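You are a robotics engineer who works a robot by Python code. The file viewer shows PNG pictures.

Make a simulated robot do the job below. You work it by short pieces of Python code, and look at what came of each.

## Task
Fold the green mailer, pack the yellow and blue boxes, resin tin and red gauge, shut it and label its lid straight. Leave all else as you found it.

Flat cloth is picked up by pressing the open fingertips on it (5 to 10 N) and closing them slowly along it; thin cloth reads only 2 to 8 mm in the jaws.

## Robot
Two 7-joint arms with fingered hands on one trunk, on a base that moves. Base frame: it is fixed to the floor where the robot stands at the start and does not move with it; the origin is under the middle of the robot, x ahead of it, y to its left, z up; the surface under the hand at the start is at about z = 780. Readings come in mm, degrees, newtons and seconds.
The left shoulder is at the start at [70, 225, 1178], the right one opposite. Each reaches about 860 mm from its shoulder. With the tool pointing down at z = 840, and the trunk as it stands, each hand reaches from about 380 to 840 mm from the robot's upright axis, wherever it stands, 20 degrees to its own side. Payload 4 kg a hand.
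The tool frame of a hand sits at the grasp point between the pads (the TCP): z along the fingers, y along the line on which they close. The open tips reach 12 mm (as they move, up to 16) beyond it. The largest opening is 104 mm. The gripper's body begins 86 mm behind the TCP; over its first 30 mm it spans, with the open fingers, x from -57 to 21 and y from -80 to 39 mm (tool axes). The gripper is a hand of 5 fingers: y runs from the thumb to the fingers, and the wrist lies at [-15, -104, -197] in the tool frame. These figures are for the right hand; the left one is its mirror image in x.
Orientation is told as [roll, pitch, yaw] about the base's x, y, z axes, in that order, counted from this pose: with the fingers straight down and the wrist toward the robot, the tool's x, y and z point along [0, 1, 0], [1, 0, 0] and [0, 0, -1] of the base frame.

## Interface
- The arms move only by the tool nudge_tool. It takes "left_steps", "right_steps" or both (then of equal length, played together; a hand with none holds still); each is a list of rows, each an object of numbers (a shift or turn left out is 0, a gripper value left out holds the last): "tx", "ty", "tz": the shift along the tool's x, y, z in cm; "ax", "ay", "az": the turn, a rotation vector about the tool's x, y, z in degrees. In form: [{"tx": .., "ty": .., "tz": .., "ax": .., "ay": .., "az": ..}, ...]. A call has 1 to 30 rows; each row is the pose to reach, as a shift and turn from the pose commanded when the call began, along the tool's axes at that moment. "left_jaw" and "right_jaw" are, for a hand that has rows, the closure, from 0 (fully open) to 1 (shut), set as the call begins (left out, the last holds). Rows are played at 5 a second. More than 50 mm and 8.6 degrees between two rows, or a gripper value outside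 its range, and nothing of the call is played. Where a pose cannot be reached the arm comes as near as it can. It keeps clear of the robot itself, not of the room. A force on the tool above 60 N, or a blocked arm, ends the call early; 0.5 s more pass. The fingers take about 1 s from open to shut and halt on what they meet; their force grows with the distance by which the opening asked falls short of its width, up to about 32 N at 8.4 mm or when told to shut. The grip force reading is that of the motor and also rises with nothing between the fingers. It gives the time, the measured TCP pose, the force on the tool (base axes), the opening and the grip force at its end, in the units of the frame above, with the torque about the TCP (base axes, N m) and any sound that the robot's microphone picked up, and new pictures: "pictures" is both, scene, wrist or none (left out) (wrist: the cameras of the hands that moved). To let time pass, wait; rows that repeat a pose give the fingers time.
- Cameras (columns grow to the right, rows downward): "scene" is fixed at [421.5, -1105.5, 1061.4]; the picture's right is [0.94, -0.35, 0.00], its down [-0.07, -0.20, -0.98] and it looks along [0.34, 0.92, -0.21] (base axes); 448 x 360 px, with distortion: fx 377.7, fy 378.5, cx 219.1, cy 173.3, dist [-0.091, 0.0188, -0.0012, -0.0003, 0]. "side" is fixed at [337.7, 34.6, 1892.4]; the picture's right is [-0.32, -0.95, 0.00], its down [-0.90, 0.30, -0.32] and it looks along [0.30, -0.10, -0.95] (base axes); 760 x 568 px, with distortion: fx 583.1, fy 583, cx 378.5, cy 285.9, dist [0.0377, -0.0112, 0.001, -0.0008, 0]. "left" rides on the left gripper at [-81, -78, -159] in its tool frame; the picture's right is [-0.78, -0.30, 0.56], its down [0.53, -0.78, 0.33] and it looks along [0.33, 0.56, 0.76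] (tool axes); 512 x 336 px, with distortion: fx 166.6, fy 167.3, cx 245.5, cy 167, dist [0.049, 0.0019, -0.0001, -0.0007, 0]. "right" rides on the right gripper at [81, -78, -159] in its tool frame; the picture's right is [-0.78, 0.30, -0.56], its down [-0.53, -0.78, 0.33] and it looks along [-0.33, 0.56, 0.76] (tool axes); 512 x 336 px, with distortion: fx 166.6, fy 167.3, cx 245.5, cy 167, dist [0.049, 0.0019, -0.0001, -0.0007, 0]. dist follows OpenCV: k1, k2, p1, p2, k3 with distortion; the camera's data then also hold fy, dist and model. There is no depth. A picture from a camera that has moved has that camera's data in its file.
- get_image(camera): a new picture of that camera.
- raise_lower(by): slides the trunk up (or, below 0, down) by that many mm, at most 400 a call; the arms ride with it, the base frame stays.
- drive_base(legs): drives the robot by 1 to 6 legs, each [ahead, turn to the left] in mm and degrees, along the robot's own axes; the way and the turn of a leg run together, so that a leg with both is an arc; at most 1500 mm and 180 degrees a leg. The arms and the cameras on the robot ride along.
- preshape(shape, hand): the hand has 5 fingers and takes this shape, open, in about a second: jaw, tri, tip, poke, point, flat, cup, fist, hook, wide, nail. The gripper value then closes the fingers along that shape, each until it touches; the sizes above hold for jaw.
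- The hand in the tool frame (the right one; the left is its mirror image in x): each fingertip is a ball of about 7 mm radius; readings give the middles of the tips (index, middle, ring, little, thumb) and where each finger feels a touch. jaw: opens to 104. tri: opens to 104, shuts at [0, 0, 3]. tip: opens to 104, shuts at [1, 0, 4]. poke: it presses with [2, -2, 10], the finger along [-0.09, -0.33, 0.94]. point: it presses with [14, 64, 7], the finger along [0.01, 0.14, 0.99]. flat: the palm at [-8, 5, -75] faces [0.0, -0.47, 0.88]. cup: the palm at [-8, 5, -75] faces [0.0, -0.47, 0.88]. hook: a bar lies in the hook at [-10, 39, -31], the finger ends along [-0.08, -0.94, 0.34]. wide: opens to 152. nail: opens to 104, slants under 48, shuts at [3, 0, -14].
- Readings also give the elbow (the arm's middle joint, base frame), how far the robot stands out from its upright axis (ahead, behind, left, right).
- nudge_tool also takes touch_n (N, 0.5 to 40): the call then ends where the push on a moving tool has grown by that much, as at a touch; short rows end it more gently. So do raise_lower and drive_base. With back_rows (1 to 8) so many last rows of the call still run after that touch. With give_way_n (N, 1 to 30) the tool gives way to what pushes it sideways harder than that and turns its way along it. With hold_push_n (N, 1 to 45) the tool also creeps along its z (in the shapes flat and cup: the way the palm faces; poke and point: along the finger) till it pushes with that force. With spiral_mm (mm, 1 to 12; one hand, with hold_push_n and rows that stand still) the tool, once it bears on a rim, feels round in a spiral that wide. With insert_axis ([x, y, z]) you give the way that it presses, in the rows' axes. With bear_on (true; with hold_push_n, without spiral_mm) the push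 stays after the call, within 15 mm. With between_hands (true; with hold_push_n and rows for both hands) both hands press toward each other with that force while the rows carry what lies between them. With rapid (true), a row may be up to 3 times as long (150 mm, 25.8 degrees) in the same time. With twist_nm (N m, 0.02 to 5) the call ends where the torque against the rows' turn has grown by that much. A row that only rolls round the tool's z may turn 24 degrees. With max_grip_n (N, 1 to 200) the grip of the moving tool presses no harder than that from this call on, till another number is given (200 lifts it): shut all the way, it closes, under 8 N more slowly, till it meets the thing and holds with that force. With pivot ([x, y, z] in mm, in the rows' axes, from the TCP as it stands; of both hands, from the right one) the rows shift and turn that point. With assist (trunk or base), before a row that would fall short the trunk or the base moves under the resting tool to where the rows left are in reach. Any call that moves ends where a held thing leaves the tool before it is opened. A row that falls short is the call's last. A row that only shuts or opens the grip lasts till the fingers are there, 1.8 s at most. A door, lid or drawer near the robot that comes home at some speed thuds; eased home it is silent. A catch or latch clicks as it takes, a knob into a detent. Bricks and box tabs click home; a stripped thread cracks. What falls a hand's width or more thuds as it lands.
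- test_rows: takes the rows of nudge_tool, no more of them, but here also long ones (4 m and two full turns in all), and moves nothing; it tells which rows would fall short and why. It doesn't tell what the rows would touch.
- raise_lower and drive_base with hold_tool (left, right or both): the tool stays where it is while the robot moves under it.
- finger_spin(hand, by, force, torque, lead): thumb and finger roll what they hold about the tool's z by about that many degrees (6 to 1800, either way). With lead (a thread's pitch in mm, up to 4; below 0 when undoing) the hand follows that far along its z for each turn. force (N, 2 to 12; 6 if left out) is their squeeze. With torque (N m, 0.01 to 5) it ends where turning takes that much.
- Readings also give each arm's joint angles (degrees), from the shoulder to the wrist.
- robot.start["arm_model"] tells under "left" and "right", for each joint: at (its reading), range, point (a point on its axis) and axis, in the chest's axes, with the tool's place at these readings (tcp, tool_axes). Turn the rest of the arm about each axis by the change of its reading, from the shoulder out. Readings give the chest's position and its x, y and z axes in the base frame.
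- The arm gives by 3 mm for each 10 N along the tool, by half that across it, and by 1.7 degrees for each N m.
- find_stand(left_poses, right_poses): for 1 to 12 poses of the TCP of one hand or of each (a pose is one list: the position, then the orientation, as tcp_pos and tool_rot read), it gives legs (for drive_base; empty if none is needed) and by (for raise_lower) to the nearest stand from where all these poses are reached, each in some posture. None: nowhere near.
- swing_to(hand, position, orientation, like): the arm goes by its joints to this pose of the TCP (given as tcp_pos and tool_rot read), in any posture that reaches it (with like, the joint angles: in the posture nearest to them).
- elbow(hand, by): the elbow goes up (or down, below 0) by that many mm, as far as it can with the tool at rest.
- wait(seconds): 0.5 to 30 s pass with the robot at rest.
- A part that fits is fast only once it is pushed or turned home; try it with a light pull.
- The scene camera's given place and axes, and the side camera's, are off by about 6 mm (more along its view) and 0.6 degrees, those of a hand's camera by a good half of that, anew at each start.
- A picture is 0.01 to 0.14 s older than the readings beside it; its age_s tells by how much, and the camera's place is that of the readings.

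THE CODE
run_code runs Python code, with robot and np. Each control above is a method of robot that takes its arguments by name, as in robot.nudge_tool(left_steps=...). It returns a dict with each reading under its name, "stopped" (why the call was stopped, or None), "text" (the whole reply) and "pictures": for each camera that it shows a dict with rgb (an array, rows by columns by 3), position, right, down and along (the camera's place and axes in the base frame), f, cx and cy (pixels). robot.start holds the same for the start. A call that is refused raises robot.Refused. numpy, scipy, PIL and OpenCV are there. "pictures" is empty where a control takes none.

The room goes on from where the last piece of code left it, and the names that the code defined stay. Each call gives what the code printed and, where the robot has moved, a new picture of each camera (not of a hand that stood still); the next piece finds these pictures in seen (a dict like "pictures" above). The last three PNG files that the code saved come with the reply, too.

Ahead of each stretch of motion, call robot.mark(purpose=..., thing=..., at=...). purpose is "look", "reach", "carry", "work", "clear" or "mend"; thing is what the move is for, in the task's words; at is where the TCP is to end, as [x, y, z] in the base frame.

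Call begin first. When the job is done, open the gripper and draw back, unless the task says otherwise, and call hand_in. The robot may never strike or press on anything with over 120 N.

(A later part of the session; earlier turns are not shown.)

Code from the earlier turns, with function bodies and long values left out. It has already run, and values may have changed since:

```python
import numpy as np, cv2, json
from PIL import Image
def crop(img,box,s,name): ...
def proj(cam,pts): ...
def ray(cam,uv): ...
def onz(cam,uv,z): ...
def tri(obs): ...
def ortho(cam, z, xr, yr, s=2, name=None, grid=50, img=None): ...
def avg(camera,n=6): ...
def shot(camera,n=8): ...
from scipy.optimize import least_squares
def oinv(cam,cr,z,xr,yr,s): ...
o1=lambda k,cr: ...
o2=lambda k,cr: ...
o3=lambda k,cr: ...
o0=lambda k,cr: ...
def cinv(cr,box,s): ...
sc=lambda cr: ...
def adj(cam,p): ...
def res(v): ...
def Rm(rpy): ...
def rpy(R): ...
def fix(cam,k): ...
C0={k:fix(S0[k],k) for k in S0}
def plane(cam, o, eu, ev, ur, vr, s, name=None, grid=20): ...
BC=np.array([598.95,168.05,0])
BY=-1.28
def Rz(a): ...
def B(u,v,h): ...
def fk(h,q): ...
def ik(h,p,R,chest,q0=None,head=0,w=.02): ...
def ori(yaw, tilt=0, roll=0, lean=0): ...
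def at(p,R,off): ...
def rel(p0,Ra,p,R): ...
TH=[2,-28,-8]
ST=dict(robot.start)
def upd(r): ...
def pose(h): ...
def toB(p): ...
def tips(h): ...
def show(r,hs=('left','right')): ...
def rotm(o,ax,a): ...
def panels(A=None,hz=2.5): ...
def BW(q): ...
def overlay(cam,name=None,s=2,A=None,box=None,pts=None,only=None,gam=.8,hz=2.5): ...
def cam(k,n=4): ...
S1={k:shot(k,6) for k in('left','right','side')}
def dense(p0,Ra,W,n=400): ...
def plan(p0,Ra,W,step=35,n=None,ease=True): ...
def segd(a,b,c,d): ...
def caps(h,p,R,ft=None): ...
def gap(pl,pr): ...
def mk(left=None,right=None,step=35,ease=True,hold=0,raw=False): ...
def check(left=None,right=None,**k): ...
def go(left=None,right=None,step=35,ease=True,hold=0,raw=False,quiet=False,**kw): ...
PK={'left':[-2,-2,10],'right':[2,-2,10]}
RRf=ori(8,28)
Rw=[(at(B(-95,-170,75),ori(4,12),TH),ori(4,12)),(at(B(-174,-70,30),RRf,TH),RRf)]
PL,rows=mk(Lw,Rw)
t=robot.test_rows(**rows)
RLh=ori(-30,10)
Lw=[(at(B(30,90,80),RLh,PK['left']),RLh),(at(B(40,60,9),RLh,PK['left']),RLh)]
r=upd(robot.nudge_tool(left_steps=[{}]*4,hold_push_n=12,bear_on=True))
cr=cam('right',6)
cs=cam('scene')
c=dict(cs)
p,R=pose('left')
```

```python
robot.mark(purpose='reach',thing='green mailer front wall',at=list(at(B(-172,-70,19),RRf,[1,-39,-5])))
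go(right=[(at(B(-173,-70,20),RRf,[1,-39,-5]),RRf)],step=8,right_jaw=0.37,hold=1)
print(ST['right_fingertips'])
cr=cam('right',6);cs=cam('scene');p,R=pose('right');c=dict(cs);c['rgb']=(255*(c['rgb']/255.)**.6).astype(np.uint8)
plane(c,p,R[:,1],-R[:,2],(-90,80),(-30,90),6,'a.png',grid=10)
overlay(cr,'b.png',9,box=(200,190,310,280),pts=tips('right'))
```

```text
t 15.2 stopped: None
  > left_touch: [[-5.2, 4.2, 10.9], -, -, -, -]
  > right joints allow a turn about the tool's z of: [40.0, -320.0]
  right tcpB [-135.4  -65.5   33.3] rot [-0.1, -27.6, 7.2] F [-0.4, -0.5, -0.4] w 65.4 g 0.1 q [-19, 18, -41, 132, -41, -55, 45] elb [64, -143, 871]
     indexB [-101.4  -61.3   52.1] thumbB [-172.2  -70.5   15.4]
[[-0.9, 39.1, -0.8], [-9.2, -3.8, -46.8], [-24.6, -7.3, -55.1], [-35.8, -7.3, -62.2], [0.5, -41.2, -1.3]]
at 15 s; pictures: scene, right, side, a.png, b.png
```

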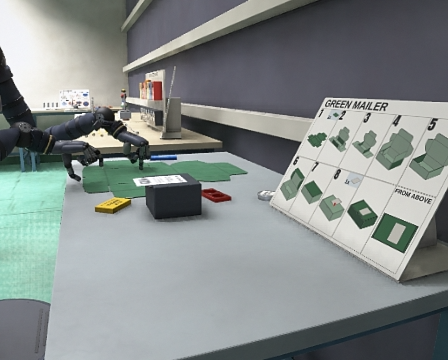

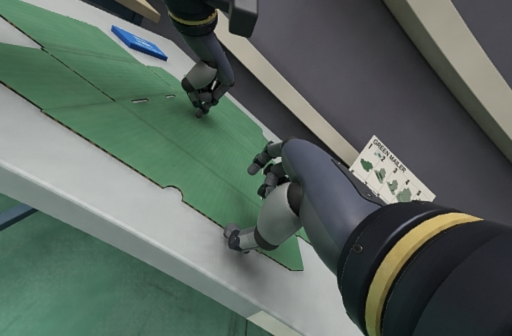

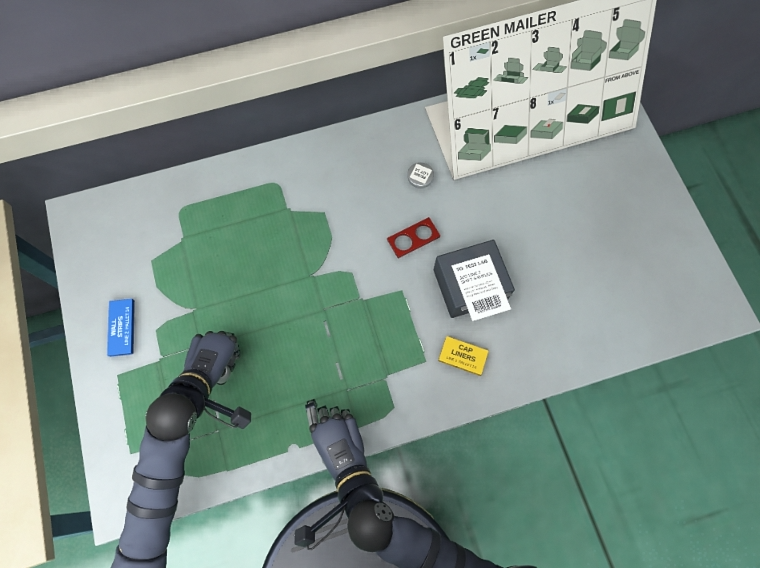

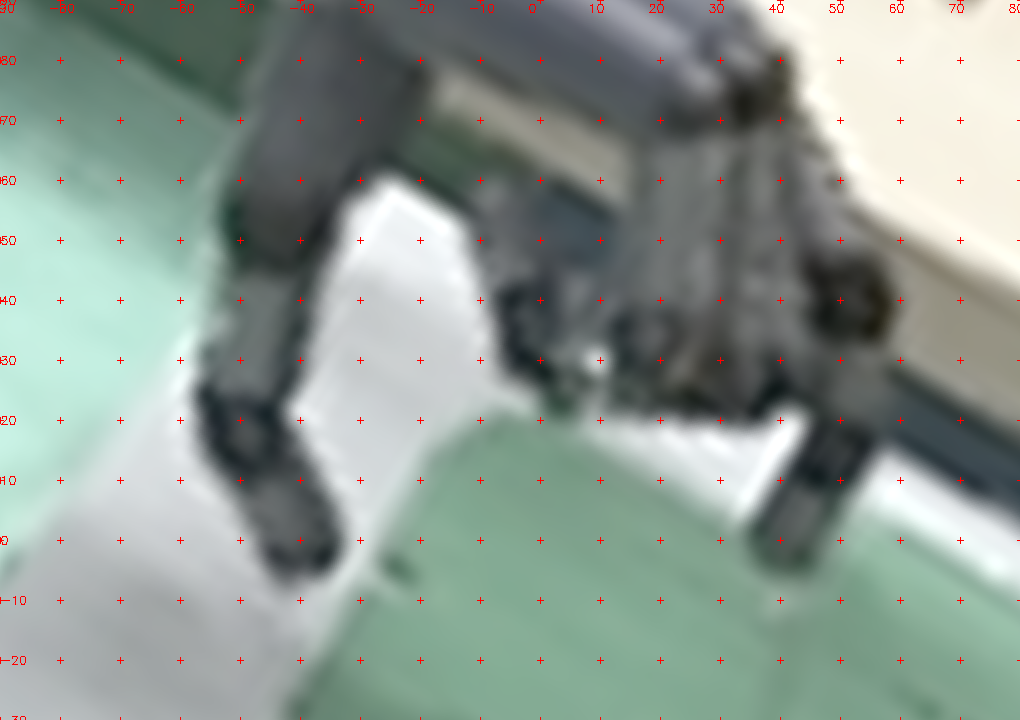

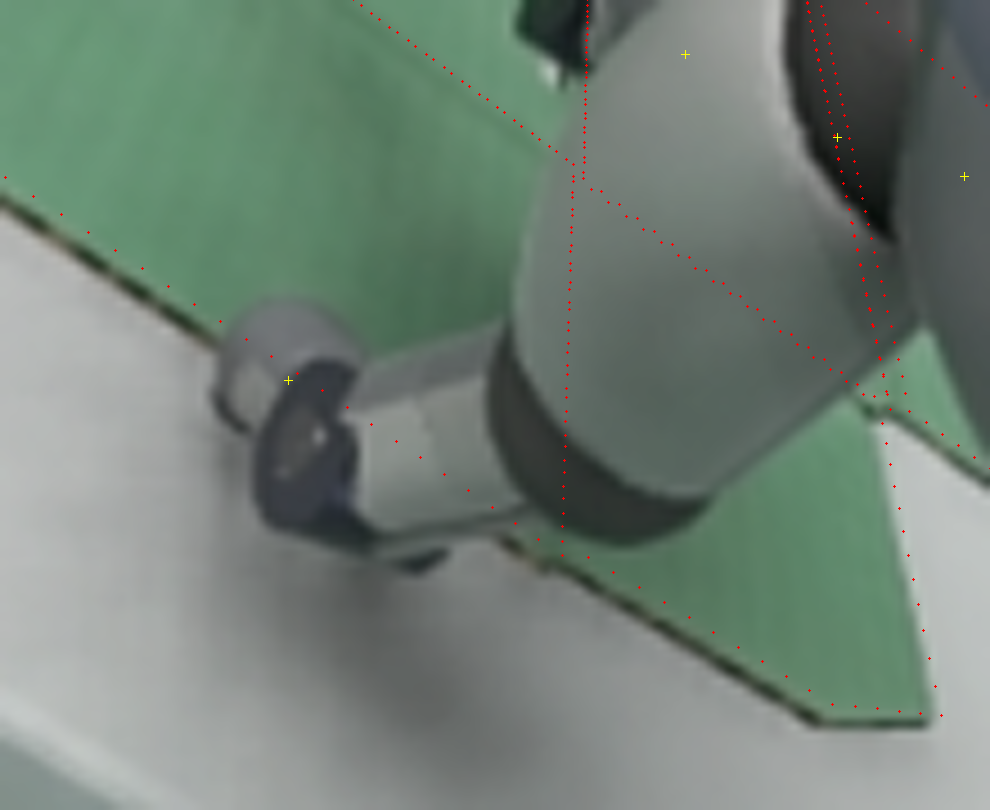

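```python
def shift(h,d,n=1):
    p,R=pose(h);d=Rz(BY)@np.array(d,float)
    return [(p+d*(i+1)/n,R) for i in range(n)]
r=go(right=shift('right',[0,0,-17],9),raw=True,right_jaw=0.465,touch_n=2.5)
print(ST['right_fingertips'])
cr=cam('right',6);cs=cam('scene');p,R=pose('right');c=dict(cs);c['rgb']=(255*(c['rgb']/255.)**.6).astype(np.uint8)
plane(c,p,R[:,1],-R[:,2],(-90,80),(-30,90),6,'a.png',grid=10)
overlay(cr,'b.png',9,box=(200,190,310,280),pts=tips('right'))
```

```text
t 17.4 stopped: None
  > left_touch: [[-5.4, 4.0, 10.9], -, -, -, -]
  > right joints allow a turn about the tool's z of: [40.0, -320.0]
  right tcpB [-134.1  -63.8   16.6] rot [-0.1, -27.6, 7.1] F [0.6, 0.2, 0.0] w 55.2 g 0.1 q [-19, 18, -40, 129, -43, -52, 47] elb [62, -141, 872]
     indexB [-107.7  -59.7   40.8] thumbB [-170.1  -69.2    8.4]
[[0.2, 34.9, -9.1], [-9.2, -3.8, -46.8], [-25.6, -7.3, -55.4], [-37.0, -8.6, -61.8], [-0.1, -36.1, -9.6]]
at 17 s; pictures: scene, right, side, a.png, b.png
```

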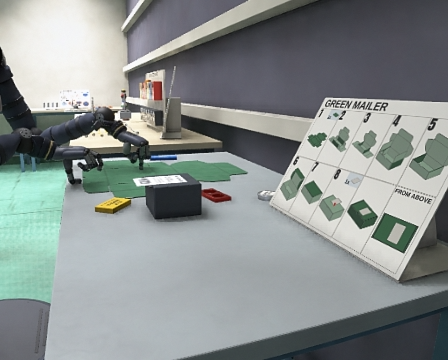

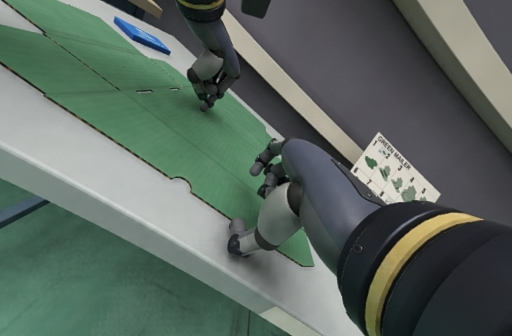

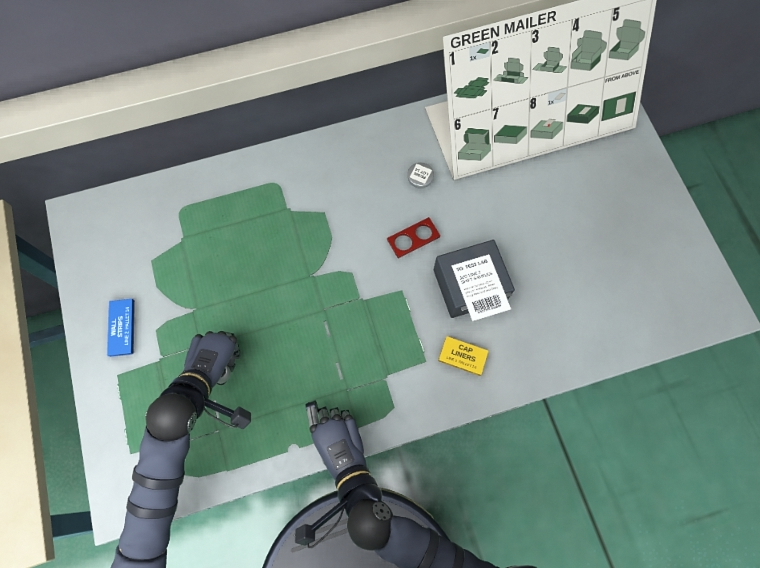

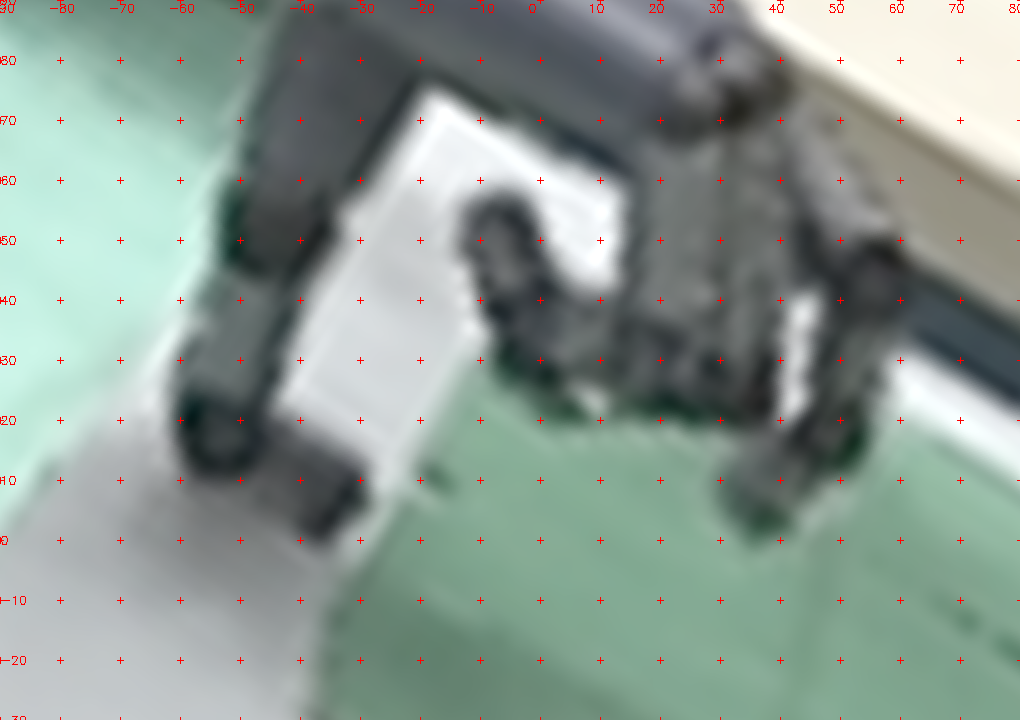

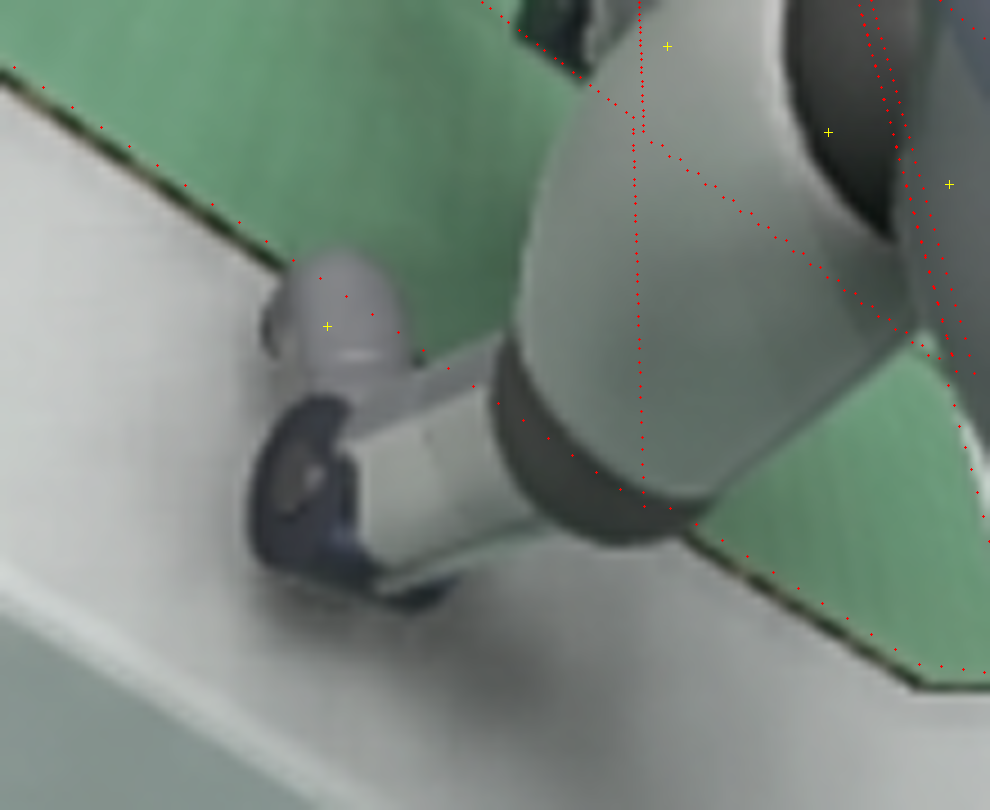

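```python
THn=[0,-36.1,-9.6]
RRf=ori(3,14)
W=[(at(B(-170.5,-69,10.5),ori(6,21),THn),ori(6,21)),(at(B(-170.5,-69,11),RRf,THn),RRf)]+[(at(B(-170.5,-69,h),RRf,THn),RRf) for h in (10,9,8,7,6,5,4)]
r=go(right=W,raw=True,touch_n=2.5)
print(ST['right_fingertips'])
cr=cam('right',6)
overlay(cr,'b.png',9,box=(200,190,310,280),pts=tips('right'))
```

```text
t 19.5 stopped: stopped in row 8 (right hand): the force on the tool changed by as much as was asked; the commanded pose now lies on the row's line, as far along as the tool got
  > left_touch: [[-4.3, 4.7, 10.7], -, -, -, -]
  > right_touch: [-, -, -, -, [-4.5, -31.6, 0.0]]
  > right joints allow a turn about the tool's z of: [30.0, -320.0]
  > stopped in row 8 (right hand): the force on the tool changed by as much as was asked; the commanded pose now lies on the row's line, as far along as the tool got
  right tcpB [-135.5  -68.5    7.8] rot [0.0, -14.4, 1.8] F [0.2, 0.2, 2.1] w 55.3 g 0.0 q [-14, 11, -39, 129, -31, -70, 38] elb [86, -107, 859]
     indexB [-104.   -66.6   25.3] thumbB [-171.2  -70.5    7.7]
[[0.2, 34.9, -9.1], [-9.2, -3.8, -46.8], [-25.6, -7.3, -55.4], [-36.7, -7.5, -61.7], [-0.1, -34.7, -8.8]]
at 20 s; pictures: scene, right, side, b.png
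```

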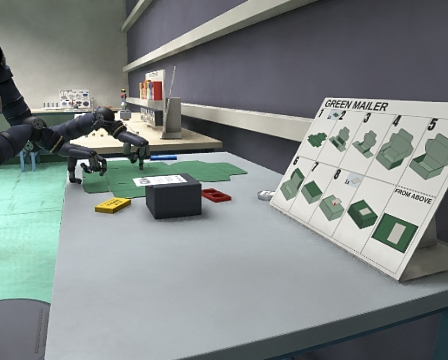

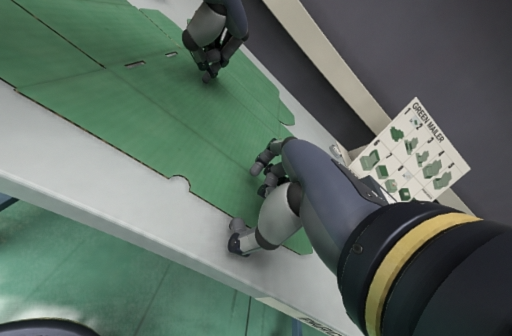

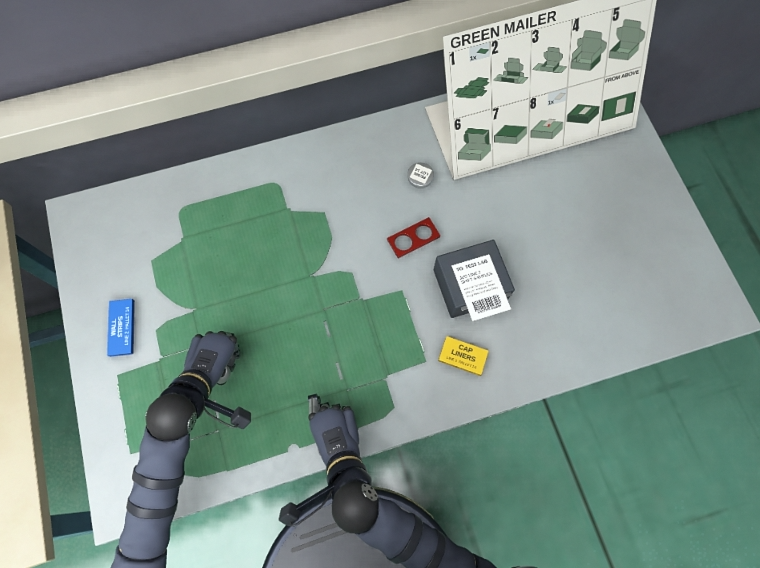

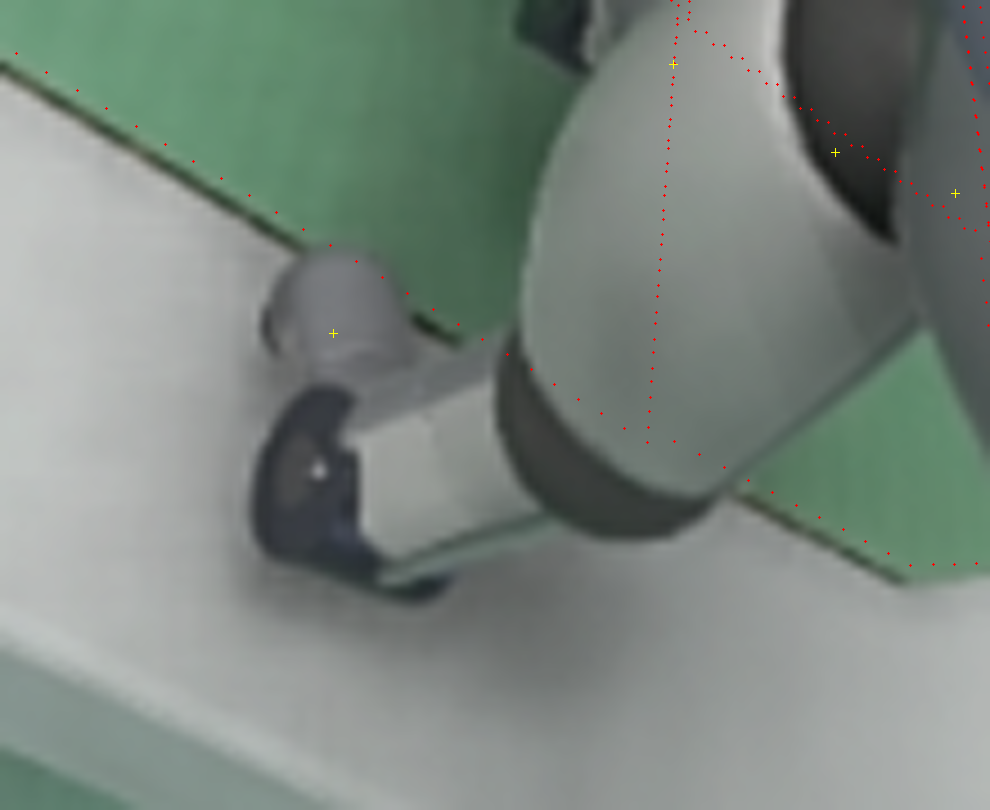

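```python
robot.mark(purpose='work',thing='green mailer front wall',at=list(pose('right')[0]+[11,0,0]))
r=go(right=shift('right',[12,0,0],8),raw=True,touch_n=5)
print(ST['right_fingertips'],ST['left_force'])
cr=cam('right',6)
overlay(cr,'b.png',9,box=(200,190,310,280),pts=tips('right'))
```

```text
t 21.3 stopped: stopped in row 6 (right hand): the force on the tool changed by as much as was asked; the commanded pose now lies on the row's line, as far along as the tool got
  > left_touch: [[-5.4, 3.4, 10.9], -, -, -, -]
  > right_touch: [-, -, -, -, [-2.3, -32.9, -1.3]]
  > right joints allow a turn about the tool's z of: [30.0, -320.0]
  > stopped in row 6 (right hand): the force on the tool changed by as much as was asked; the commanded pose now lies on the row's line, as far along as the tool got
  right tcpB [-128.2  -68.2    8.3] rot [0.1, -14.1, 1.8] F [-1.9, -0.1, 2.6] w 55.4 g 0.1 q [-11, 14, -40, 129, -30, -72, 40] elb [106, -118, 855]
     indexB [-96.6 -66.3  25.6] thumbB [-165.7  -70.5    8.3]
[[0.2, 34.9, -9.1], [-9.2, -3.8, -46.8], [-25.6, -7.3, -55.4], [-36.7, -7.5, -61.7], [-0.2, -36.5, -9.2]] [0.4, -1.8, 11.9]
at 21 s; pictures: scene, right, side, b.png
```

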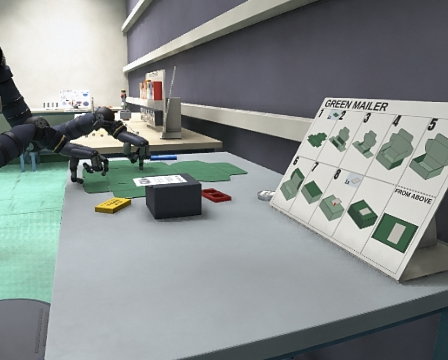

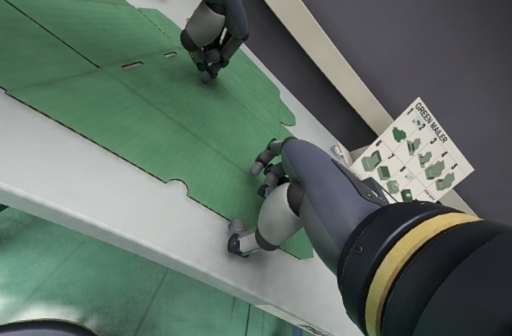

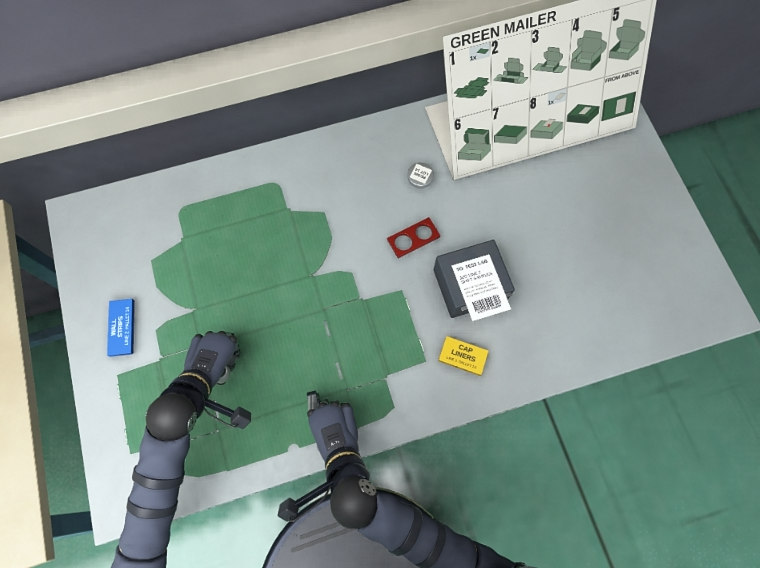

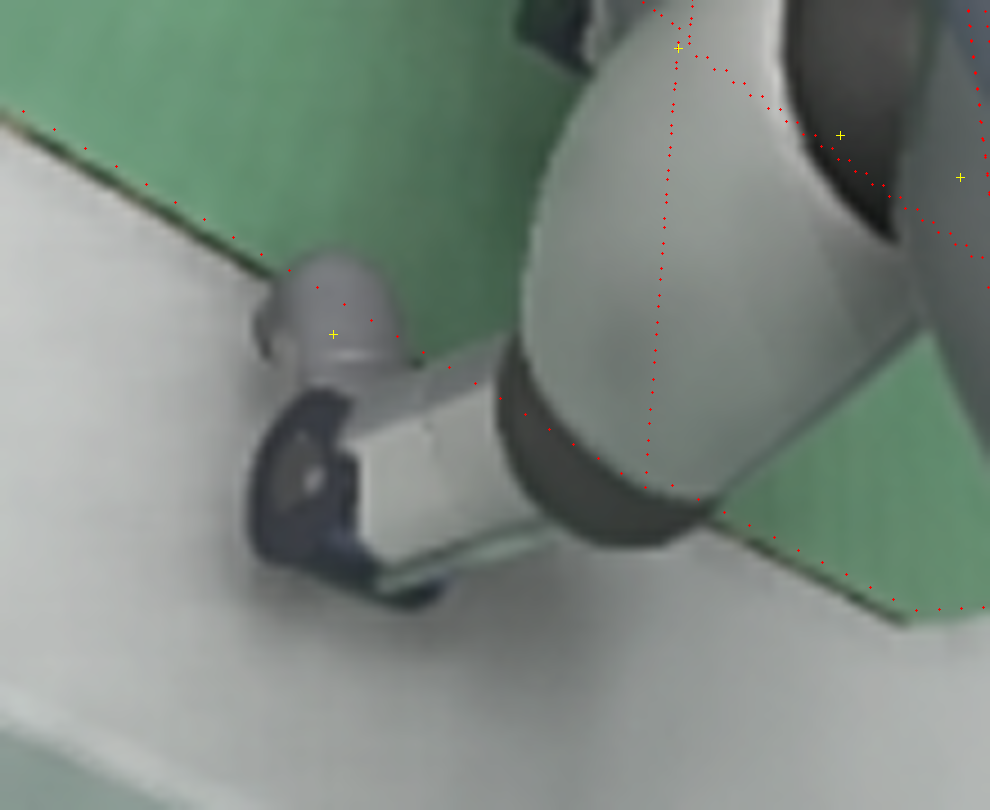

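```python
p0,Ra=pose('right')
def arcF(al,r): return np.array([-81-r*np.cos(np.radians(al)),0,1.25+r*np.sin(np.radians(al))])
W=[(p0+Rz(BY)@(arcF(al,78.5-pre)-arcF(0,78.5)),Ra) for al,pre in [(0,1),(0,2),(1,2.3),(3,2.3),(6,2.3),(10,2.3),(15,2.3),(20,2.3),(25,2.3)]]
pF0=p0.copy()
robot.mark(purpose='work',thing='green mailer front wall',at=list(W[-1][0]))
r=go(right=W,raw=True)
print(ST['right_fingertips'],ST['left_force'])
cr=cam('right',6)
overlay(cr,'b.png',4,box=(0,0,330,300),pts=tips('right'),A=dict(F=25))
```

```text
t 23.6 stopped: None
  > left_touch: [[-4.7, 4.1, 10.8], -, -, -, -]
  > right joints allow a turn about the tool's z of: [30.0, -320.0]
  right tcpB [-118.5  -69.    41.5] rot [0.1, -14.3, 1.6] F [0.9, -0.1, 0.8] w 55.4 g 0.1 q [-8, 12, -40, 132, -27, -78, 36] elb [124, -108, 852]
     indexB [-87.  -67.2  58.9] thumbB [-154.5  -71.2   41.1]
[[0.2, 34.9, -9.1], [-9.2, -3.8, -46.8], [-25.6, -7.3, -55.4], [-36.7, -7.5, -61.7], [-0.4, -35.0, -8.5]] [0.4, -1.4, 13.1]
at 24 s; pictures: scene, right, side, b.png
```

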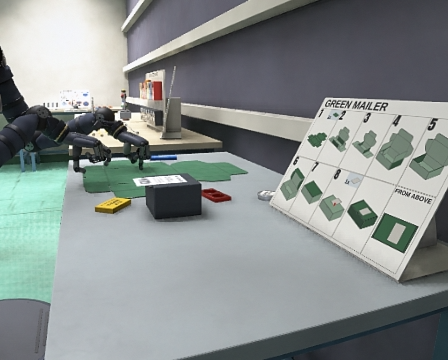

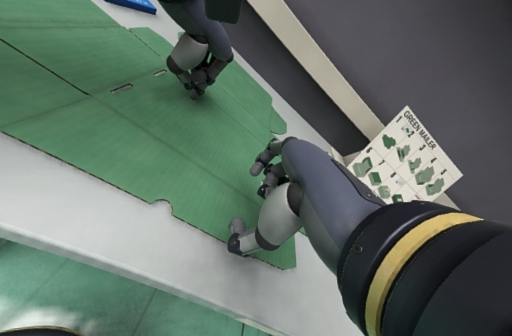

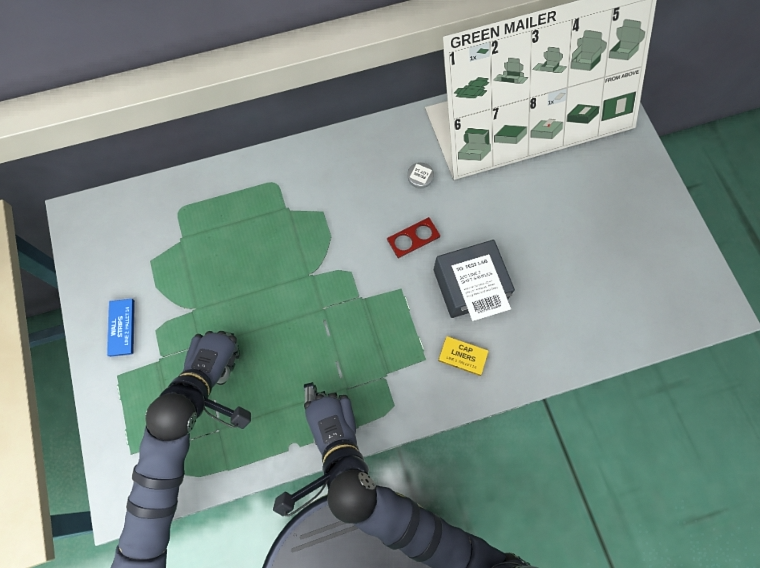

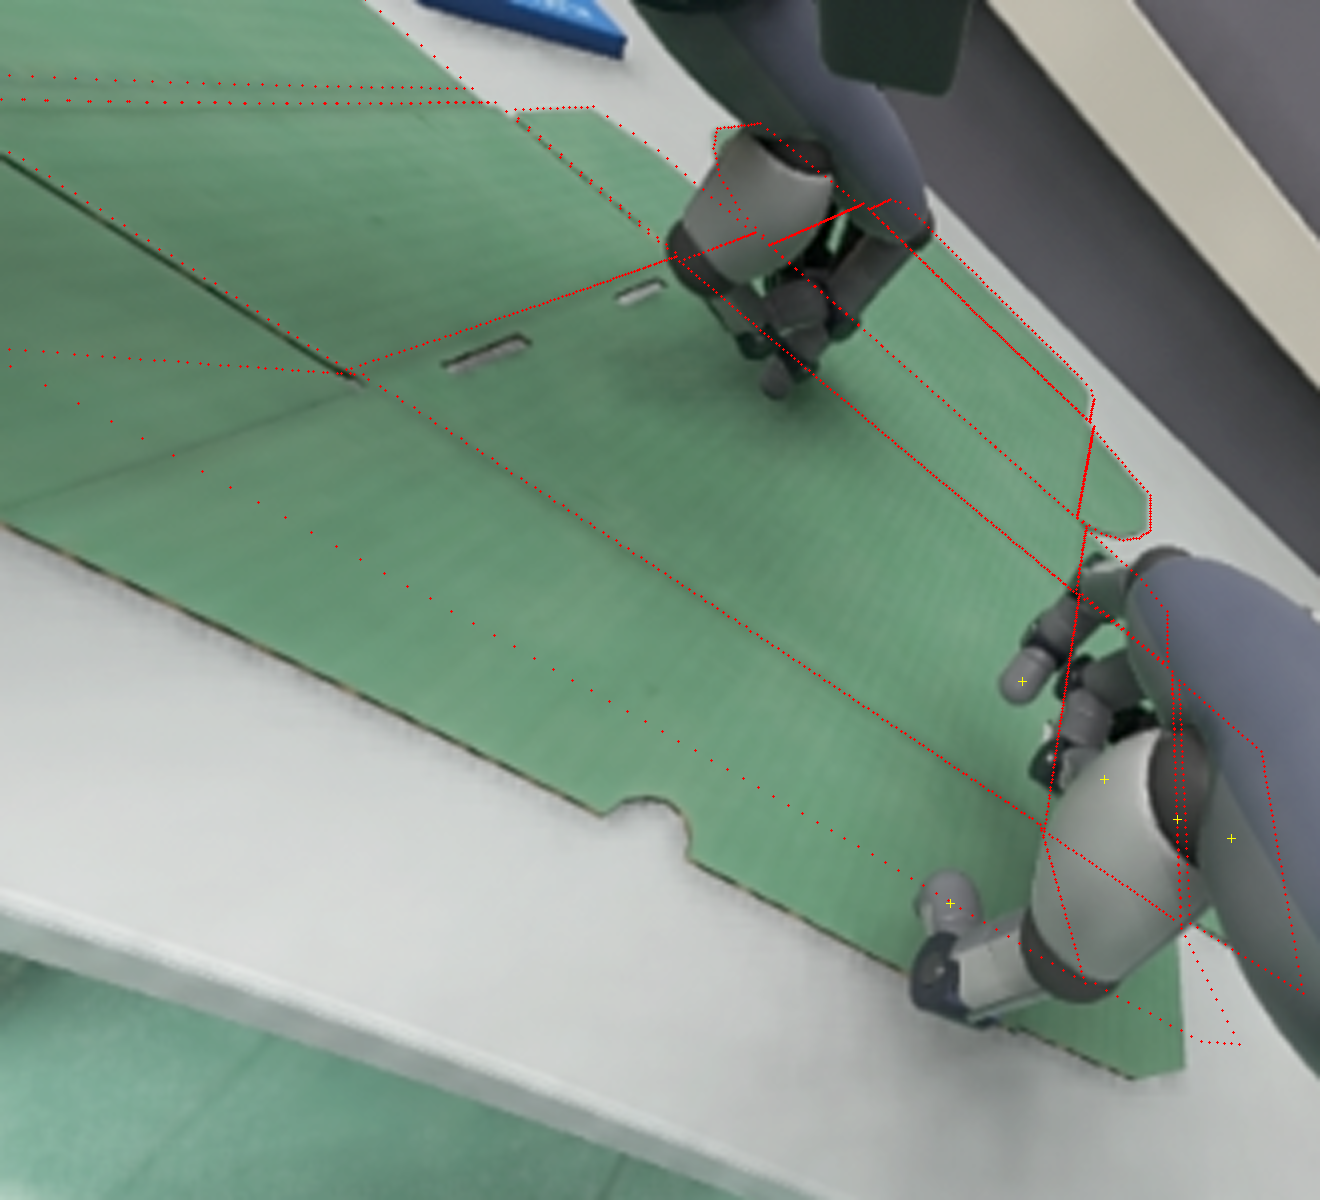

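```python
from scipy.ndimage import map_coordinates, gaussian_filter
def green(img):
    f=img.astype(float);return (f[...,1]-.5*(f[...,0]+f[...,2]))
def fitpose(c,edges,A=None,rng=8,verbose=True):
    # edges: list of (a,b) in box coords, green to the left of a->b seen from above
    G=green(c['rgb']);rows=[]
    for a,b in edges:
        a=np.array(a,float);b=np.array(b,float);t=(b-a)/np.linalg.norm(b-a);n=np.array([t[1],-t[0],0])
        for f in np.linspace(.1,.9,9):
            q=a+f*(b-a);s=np.arange(-rng,rng+.01,.25)
            uv=proj(c,BW(q+s[:,None]*n));g=map_coordinates(G,[uv[:,1],uv[:,0]],order=1)
            hi,lo=g[:6].mean(),g[-6:].mean()
            if hi-lo<18 or lo>14: continue
            d=-rng+.25*np.clip((g-lo)/(hi-lo),0,1).sum()-.125
            rows.append((n[0],n[1],-q[1]*n[0]+q[0]*n[1],d))
    M=np.array(rows);s=least_squares(lambda x:M[:,:3]@x-M[:,3],[0,0,0],loss='soft_l1',f_scale=.5)
    if verbose: print('du,dv',s.x[:2].round(2),'dyaw',round(np.degrees(s.x[2]),2),'n',len(M),'rms',np.std(s.fun).round(2))
    return s.x
def setpose(x):
    global BC,BY
    BC=BC+Rz(BY)@np.array([x[0],x[1],0]);BY=BY+np.degrees(x[2])
E=lambda *p:[((p[i][0],p[i][1],2.5),(p[i+1][0],p[i+1][1],2.5)) for i in range(len(p)-1)]
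ED_R=E((-79,-209.5),(-75.5,-285))+E((-25,-285),(25,-285))+E((75.5,-285),(79,-209.5))
ED_L=E((79,209.5),(75.5,285))+E((25,285),(-25,285))+E((-75.5,285),(-79,209.5))
ED_K=E((230,-183),(288,-183))+E((389,-90),(389,90))+E((288,183),(230,183))
ED_F=E((-158,120),(-158,15))+E((-158,-15),(-158,-120))
fitpose(C0['side'],ED_R+ED_L+ED_K)
fitpose(fix(S1['side'],'side'),ED_R+ED_L+ED_K)
cs=cam('side');x=fitpose(cs,ED_R+ED_L+ED_K)
```

```text
du,dv [0.26 0.25] dyaw 0.0 n 81 rms 0.19
du,dv [0.28 0.51] dyaw -0.05 n 53 rms 0.36
du,dv [1.38 0.07] dyaw 0.41 n 74 rms 0.23
at 24 s; pictures: none, as the robot has not moved
```

```python
setpose(x-np.array([.26,.25,0]))
robot.mark(purpose='mend',thing='green mailer front wall',at=list(at(B(-168,-32,8),ori(0,14),THn)))
r=upd(robot.nudge_tool(left_steps=[{}]*2,hold_push_n=20,bear_on=True));show(r,('left',))
RRf=ori(0,14)
W=[(at(B(-166,-45,28),RRf,THn),RRf),(at(B(-169,-32,12),RRf,THn),RRf)]
go(right=W,step=15,quiet=True)
r=go(right=shift('right',[0,0,-8],6),raw=True,touch_n=4)
def tch(h='right'):
    t=ST.get(h+'_touch');p,R=pose(h)
    return t
print(ST.get('right_touch'),ST['right_fingertips'][4])
c_a=cam('right',10)
```

```text
t 24.5 stopped: None
  > left_touch: [[-5.4, 5.0, 10.4], -, -, -, -]
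  > left joints allow a turn about the tool's z of: [190.0, -40.0]
  left tcpB [39.6 63.3 12.5] rot [-0.1, -11.2, -31.5] F [-1.0, -2.4, 19.3] w 0.0 g 0.1 q [19, 14, -28, 100, 22, -62, 0] elb [271, 469, 876]
     indexB [38.6 61.2 10. ] thumbB [27.1 63.8 52.2]
t 27.6 stopped: stopped in row 5 (right hand): the force on the tool changed by as much as was asked; the commanded pose now lies on the row's line, as far along as the tool got
  > left_touch: [[-5.3, 3.8, 10.8], -, -, -, -]
  > right_touch: [-, -, -, -, [-3.7, -32.5, -0.3]]
  > right joints allow a turn about the tool's z of: [40.0, -320.0]
  > stopped in row 5 (right hand): the force on the tool changed by as much as was asked; the commanded pose now lies on the row's line, as far along as the tool got
  right tcpB [-131.4  -30.7    8. ] rot [0.3, -14.1, -1.1] F [0.5, -0.4, 1.0] w 54.8 g 0.0 q [-3, 13, -51, 125, -34, -80, 50] elb [146, -110, 852]
     indexB [-99.8 -30.7  25.3] thumbB [-168.   -30.     8.7]
[None, None, None, None, [-3.7, -32.5, -0.3]] [0.6, -35.3, -9.6]
at 28 s; pictures: scene, right, side
```

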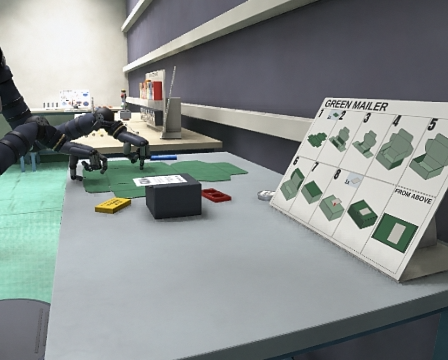

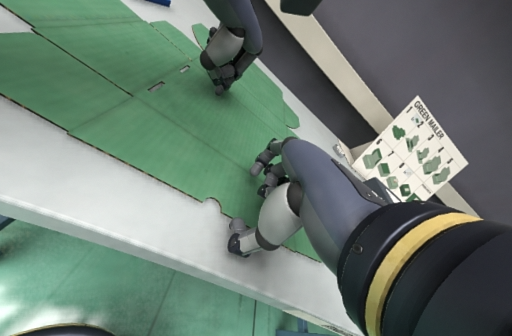

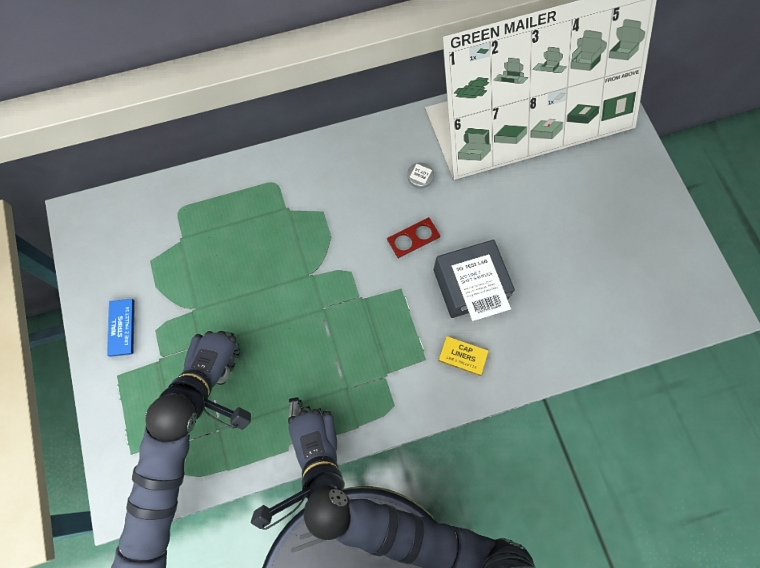

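```python
robot.mark(purpose='work',thing='green mailer front wall',at=list(pose('right')[0]+[8,0,0]))
def step(h,d,n=1,hold=1,**kw):
    r=go(**{h:shift(h,d,n)},raw=True,hold=hold,quiet=True,**kw)
    p,R=pose(h);t=ST.get(h+'_touch') if (h+'_touch') in r else None
    tt=[(i,toB(p+R@np.array(x)).round(1).tolist()) for i,x in enumerate(t or []) if x is not None]
    print(d,'tcp',toB(p).round(1),'th',toB(tips(h)[4]).round(1),'F',ST[h+'_force'],'touch',tt,r['stopped'] or '')
    return r
step('right',[1,0,-1.5]);step('right',[3,0,0],2);c_b=cam('right',10)
step('right',[2,0,0]);step('right',[2,0,0]);c_c=cam('right',10)
im=np.hstack([overlay(c,None,7,box=(180,180,270,270),only=['F']) for c in (c_a,c_c)]);Image.fromarray(im).save('a.png')
fitpose(cam('side'),ED_R+ED_L+ED_K)
```

```text
[1, 0, -1.5] tcp [-130.3  -30.6    7.3] th [-167.3  -30.3    7.4] F [-0.8, 0.7, 4.9] touch [(4, [-163.1, -34.9, -0.7])] 
[3, 0, 0] tcp [-128.8  -30.9    7.7] th [-167.5  -31.2    8. ] F [-1.9, -0.1, 6.8] touch [(4, [-161.7, -34.3, -0.4])] 
[2, 0, 0] tcp [-128.3  -31.6    8.2] th [-165.7  -30.8    8.3] F [-5.7, -0.7, 5.7] touch [(4, [-162.0, -33.2, 1.3])] 
[2, 0, 0] tcp [-128.2  -30.5    9.1] th [-167.   -30.3    9.6] F [-8.0, -0.3, 7.0] touch [(4, [-161.6, -33.4, 2.6])] 
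du,dv [0.25 0.38] dyaw 0.05 n 74 rms 0.23
at 31 s; pictures: scene, right, side, a.png
```

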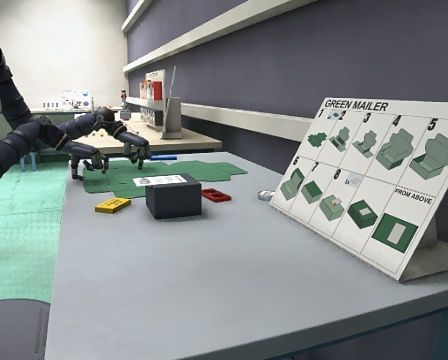

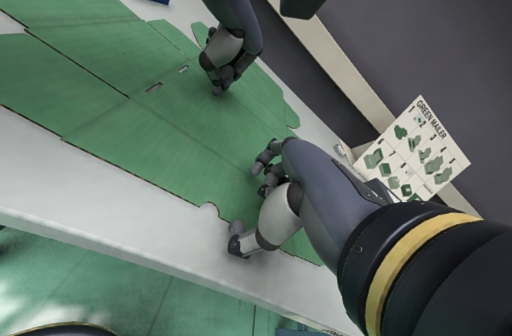

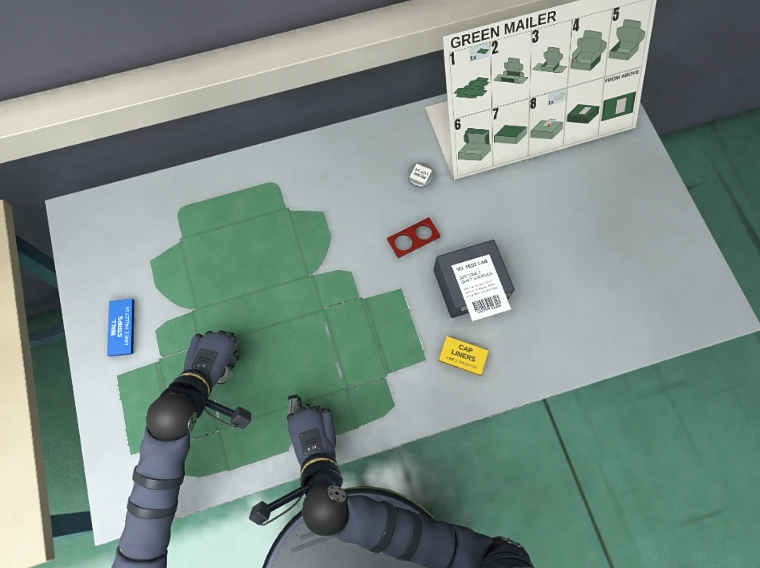

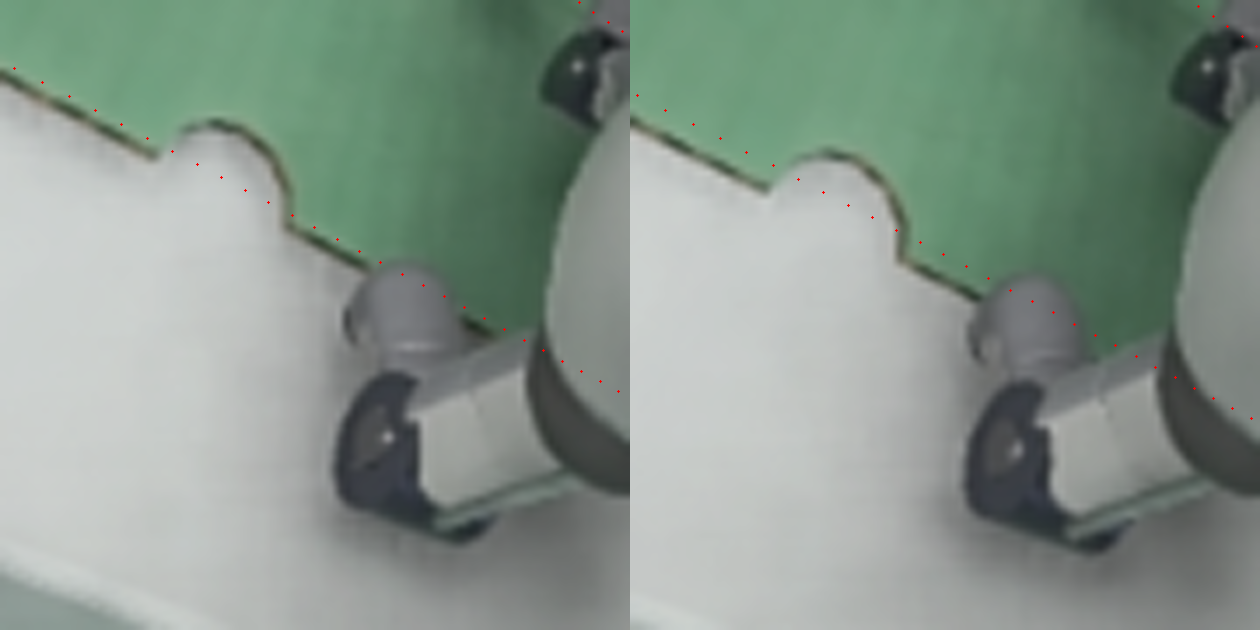

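```python
step('right',[0,0,2]);step('right',[0.2,0,2]);step('right',[0.3,0,3]);c_d=cam('right',10)
im=np.hstack([overlay(c,None,7,box=(180,180,270,270),only=['F']) for c in (c_c,c_d)]);Image.fromarray(im).save('a.png')
```

```text
[0, 0, 2] tcp [-128.2  -30.6    9.5] th [-165.1  -30.5    9.5] F [-5.6, -0.6, 4.5] touch [(4, [-160.3, -30.8, 2.5])] 
[0.2, 0, 2] tcp [-126.9  -31.1    9.7] th [-163.8  -31.     9.7] F [-6.1, -0.9, -0.3] touch [(4, [-159.7, -32.5, 2.8])] 
[0.3, 0, 3] tcp [-127.   -30.7   11.4] th [-163.9  -30.6   11.4] F [-6.4, 0.0, -0.9] touch [(4, [-158.8, -34.0, 4.1])]
at 34 s; pictures: scene, right, side, a.png
```

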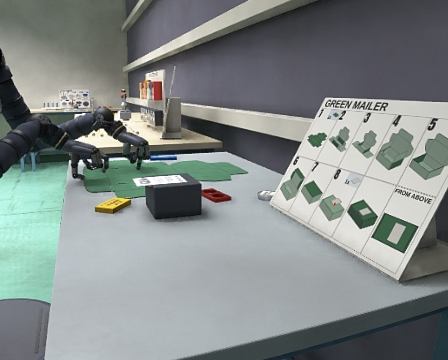

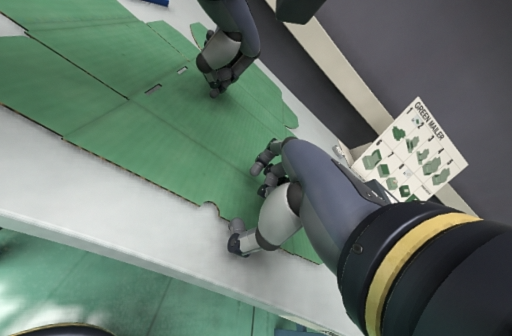

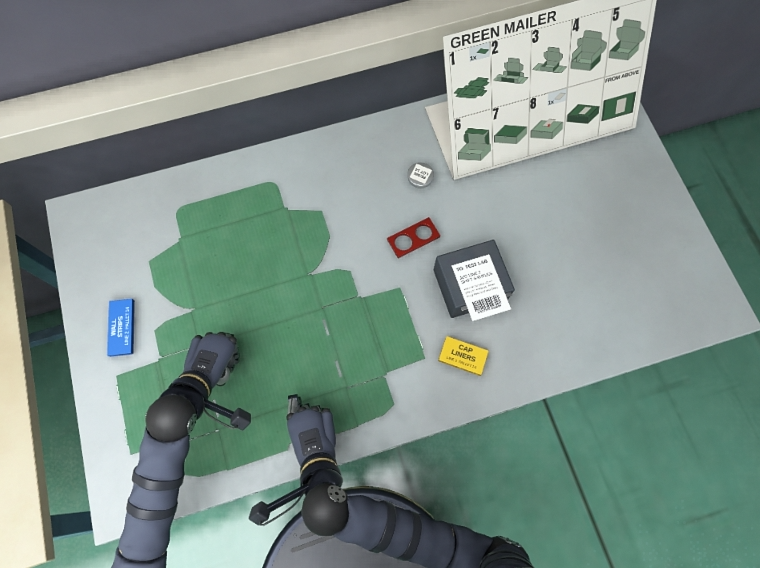

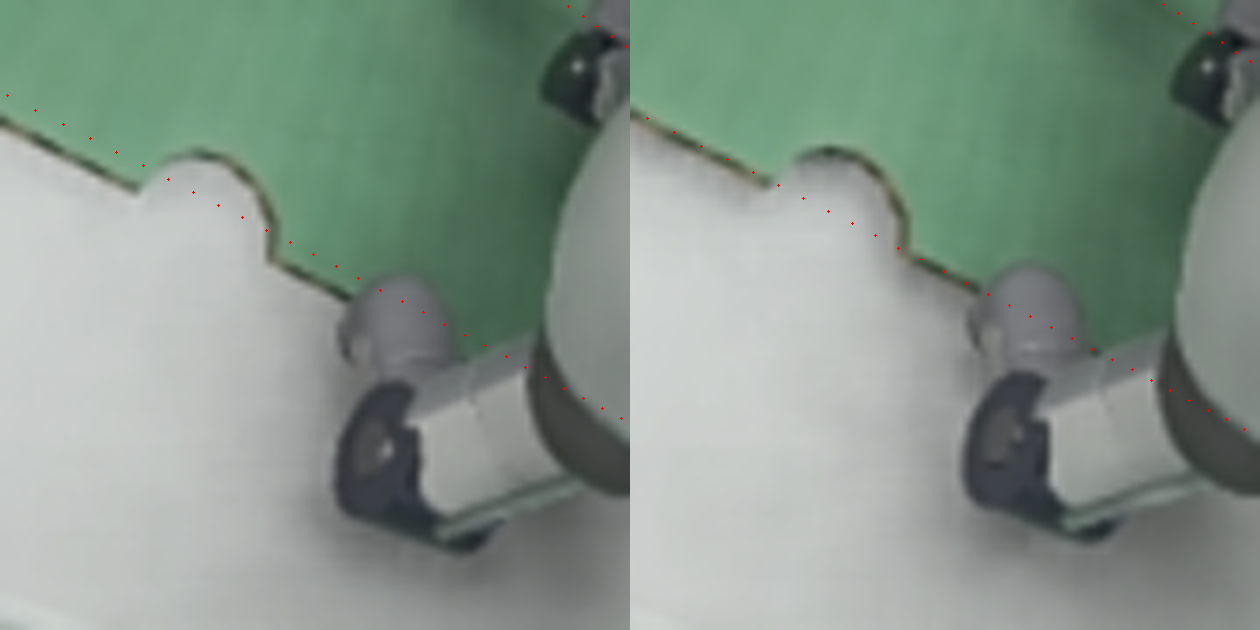

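```python
def arcstep(a0,a1,n,extra=0,r=78.5,h='right',**kw):
    p0,Ra=pose(h)
    W=[(p0+Rz(BY)@(arcF(a0+(a1-a0)*(i+1)/n,r-extra*(i+1)/n)-arcF(a0,r)),Ra) for i in range(n)]
    r_=go(**{h:W},raw=True,hold=1,quiet=True,**kw)
    p,R=pose(h);t=r_.get(h+'_touch')
    print(a1,'th',toB(tips(h)[4]).round(1),'F',ST[h+'_force'],'touch',[(i,toB(p+R@np.array(x)).round(1).tolist()) for i,x in enumerate(t or []) if x is not None],'FL',ST['left_force'])
arcstep(2,10,3,extra=.6)
c_e=cam('right',6)
overlay(c_e,'a.png',4,box=(0,0,330,300),pts=tips('right'),A=dict(F=10))
fitpose(cam('side'),ED_R+ED_L+ED_K)
```

```text
10 th [-158.1  -30.5   26.1] F [0.0, -0.6, 0.1] touch [] FL [-7.1, 1.9, 22.7]
du,dv [3.   1.03] dyaw 0.37 n 72 rms 0.31
at 36 s; pictures: scene, right, side, a.png
```

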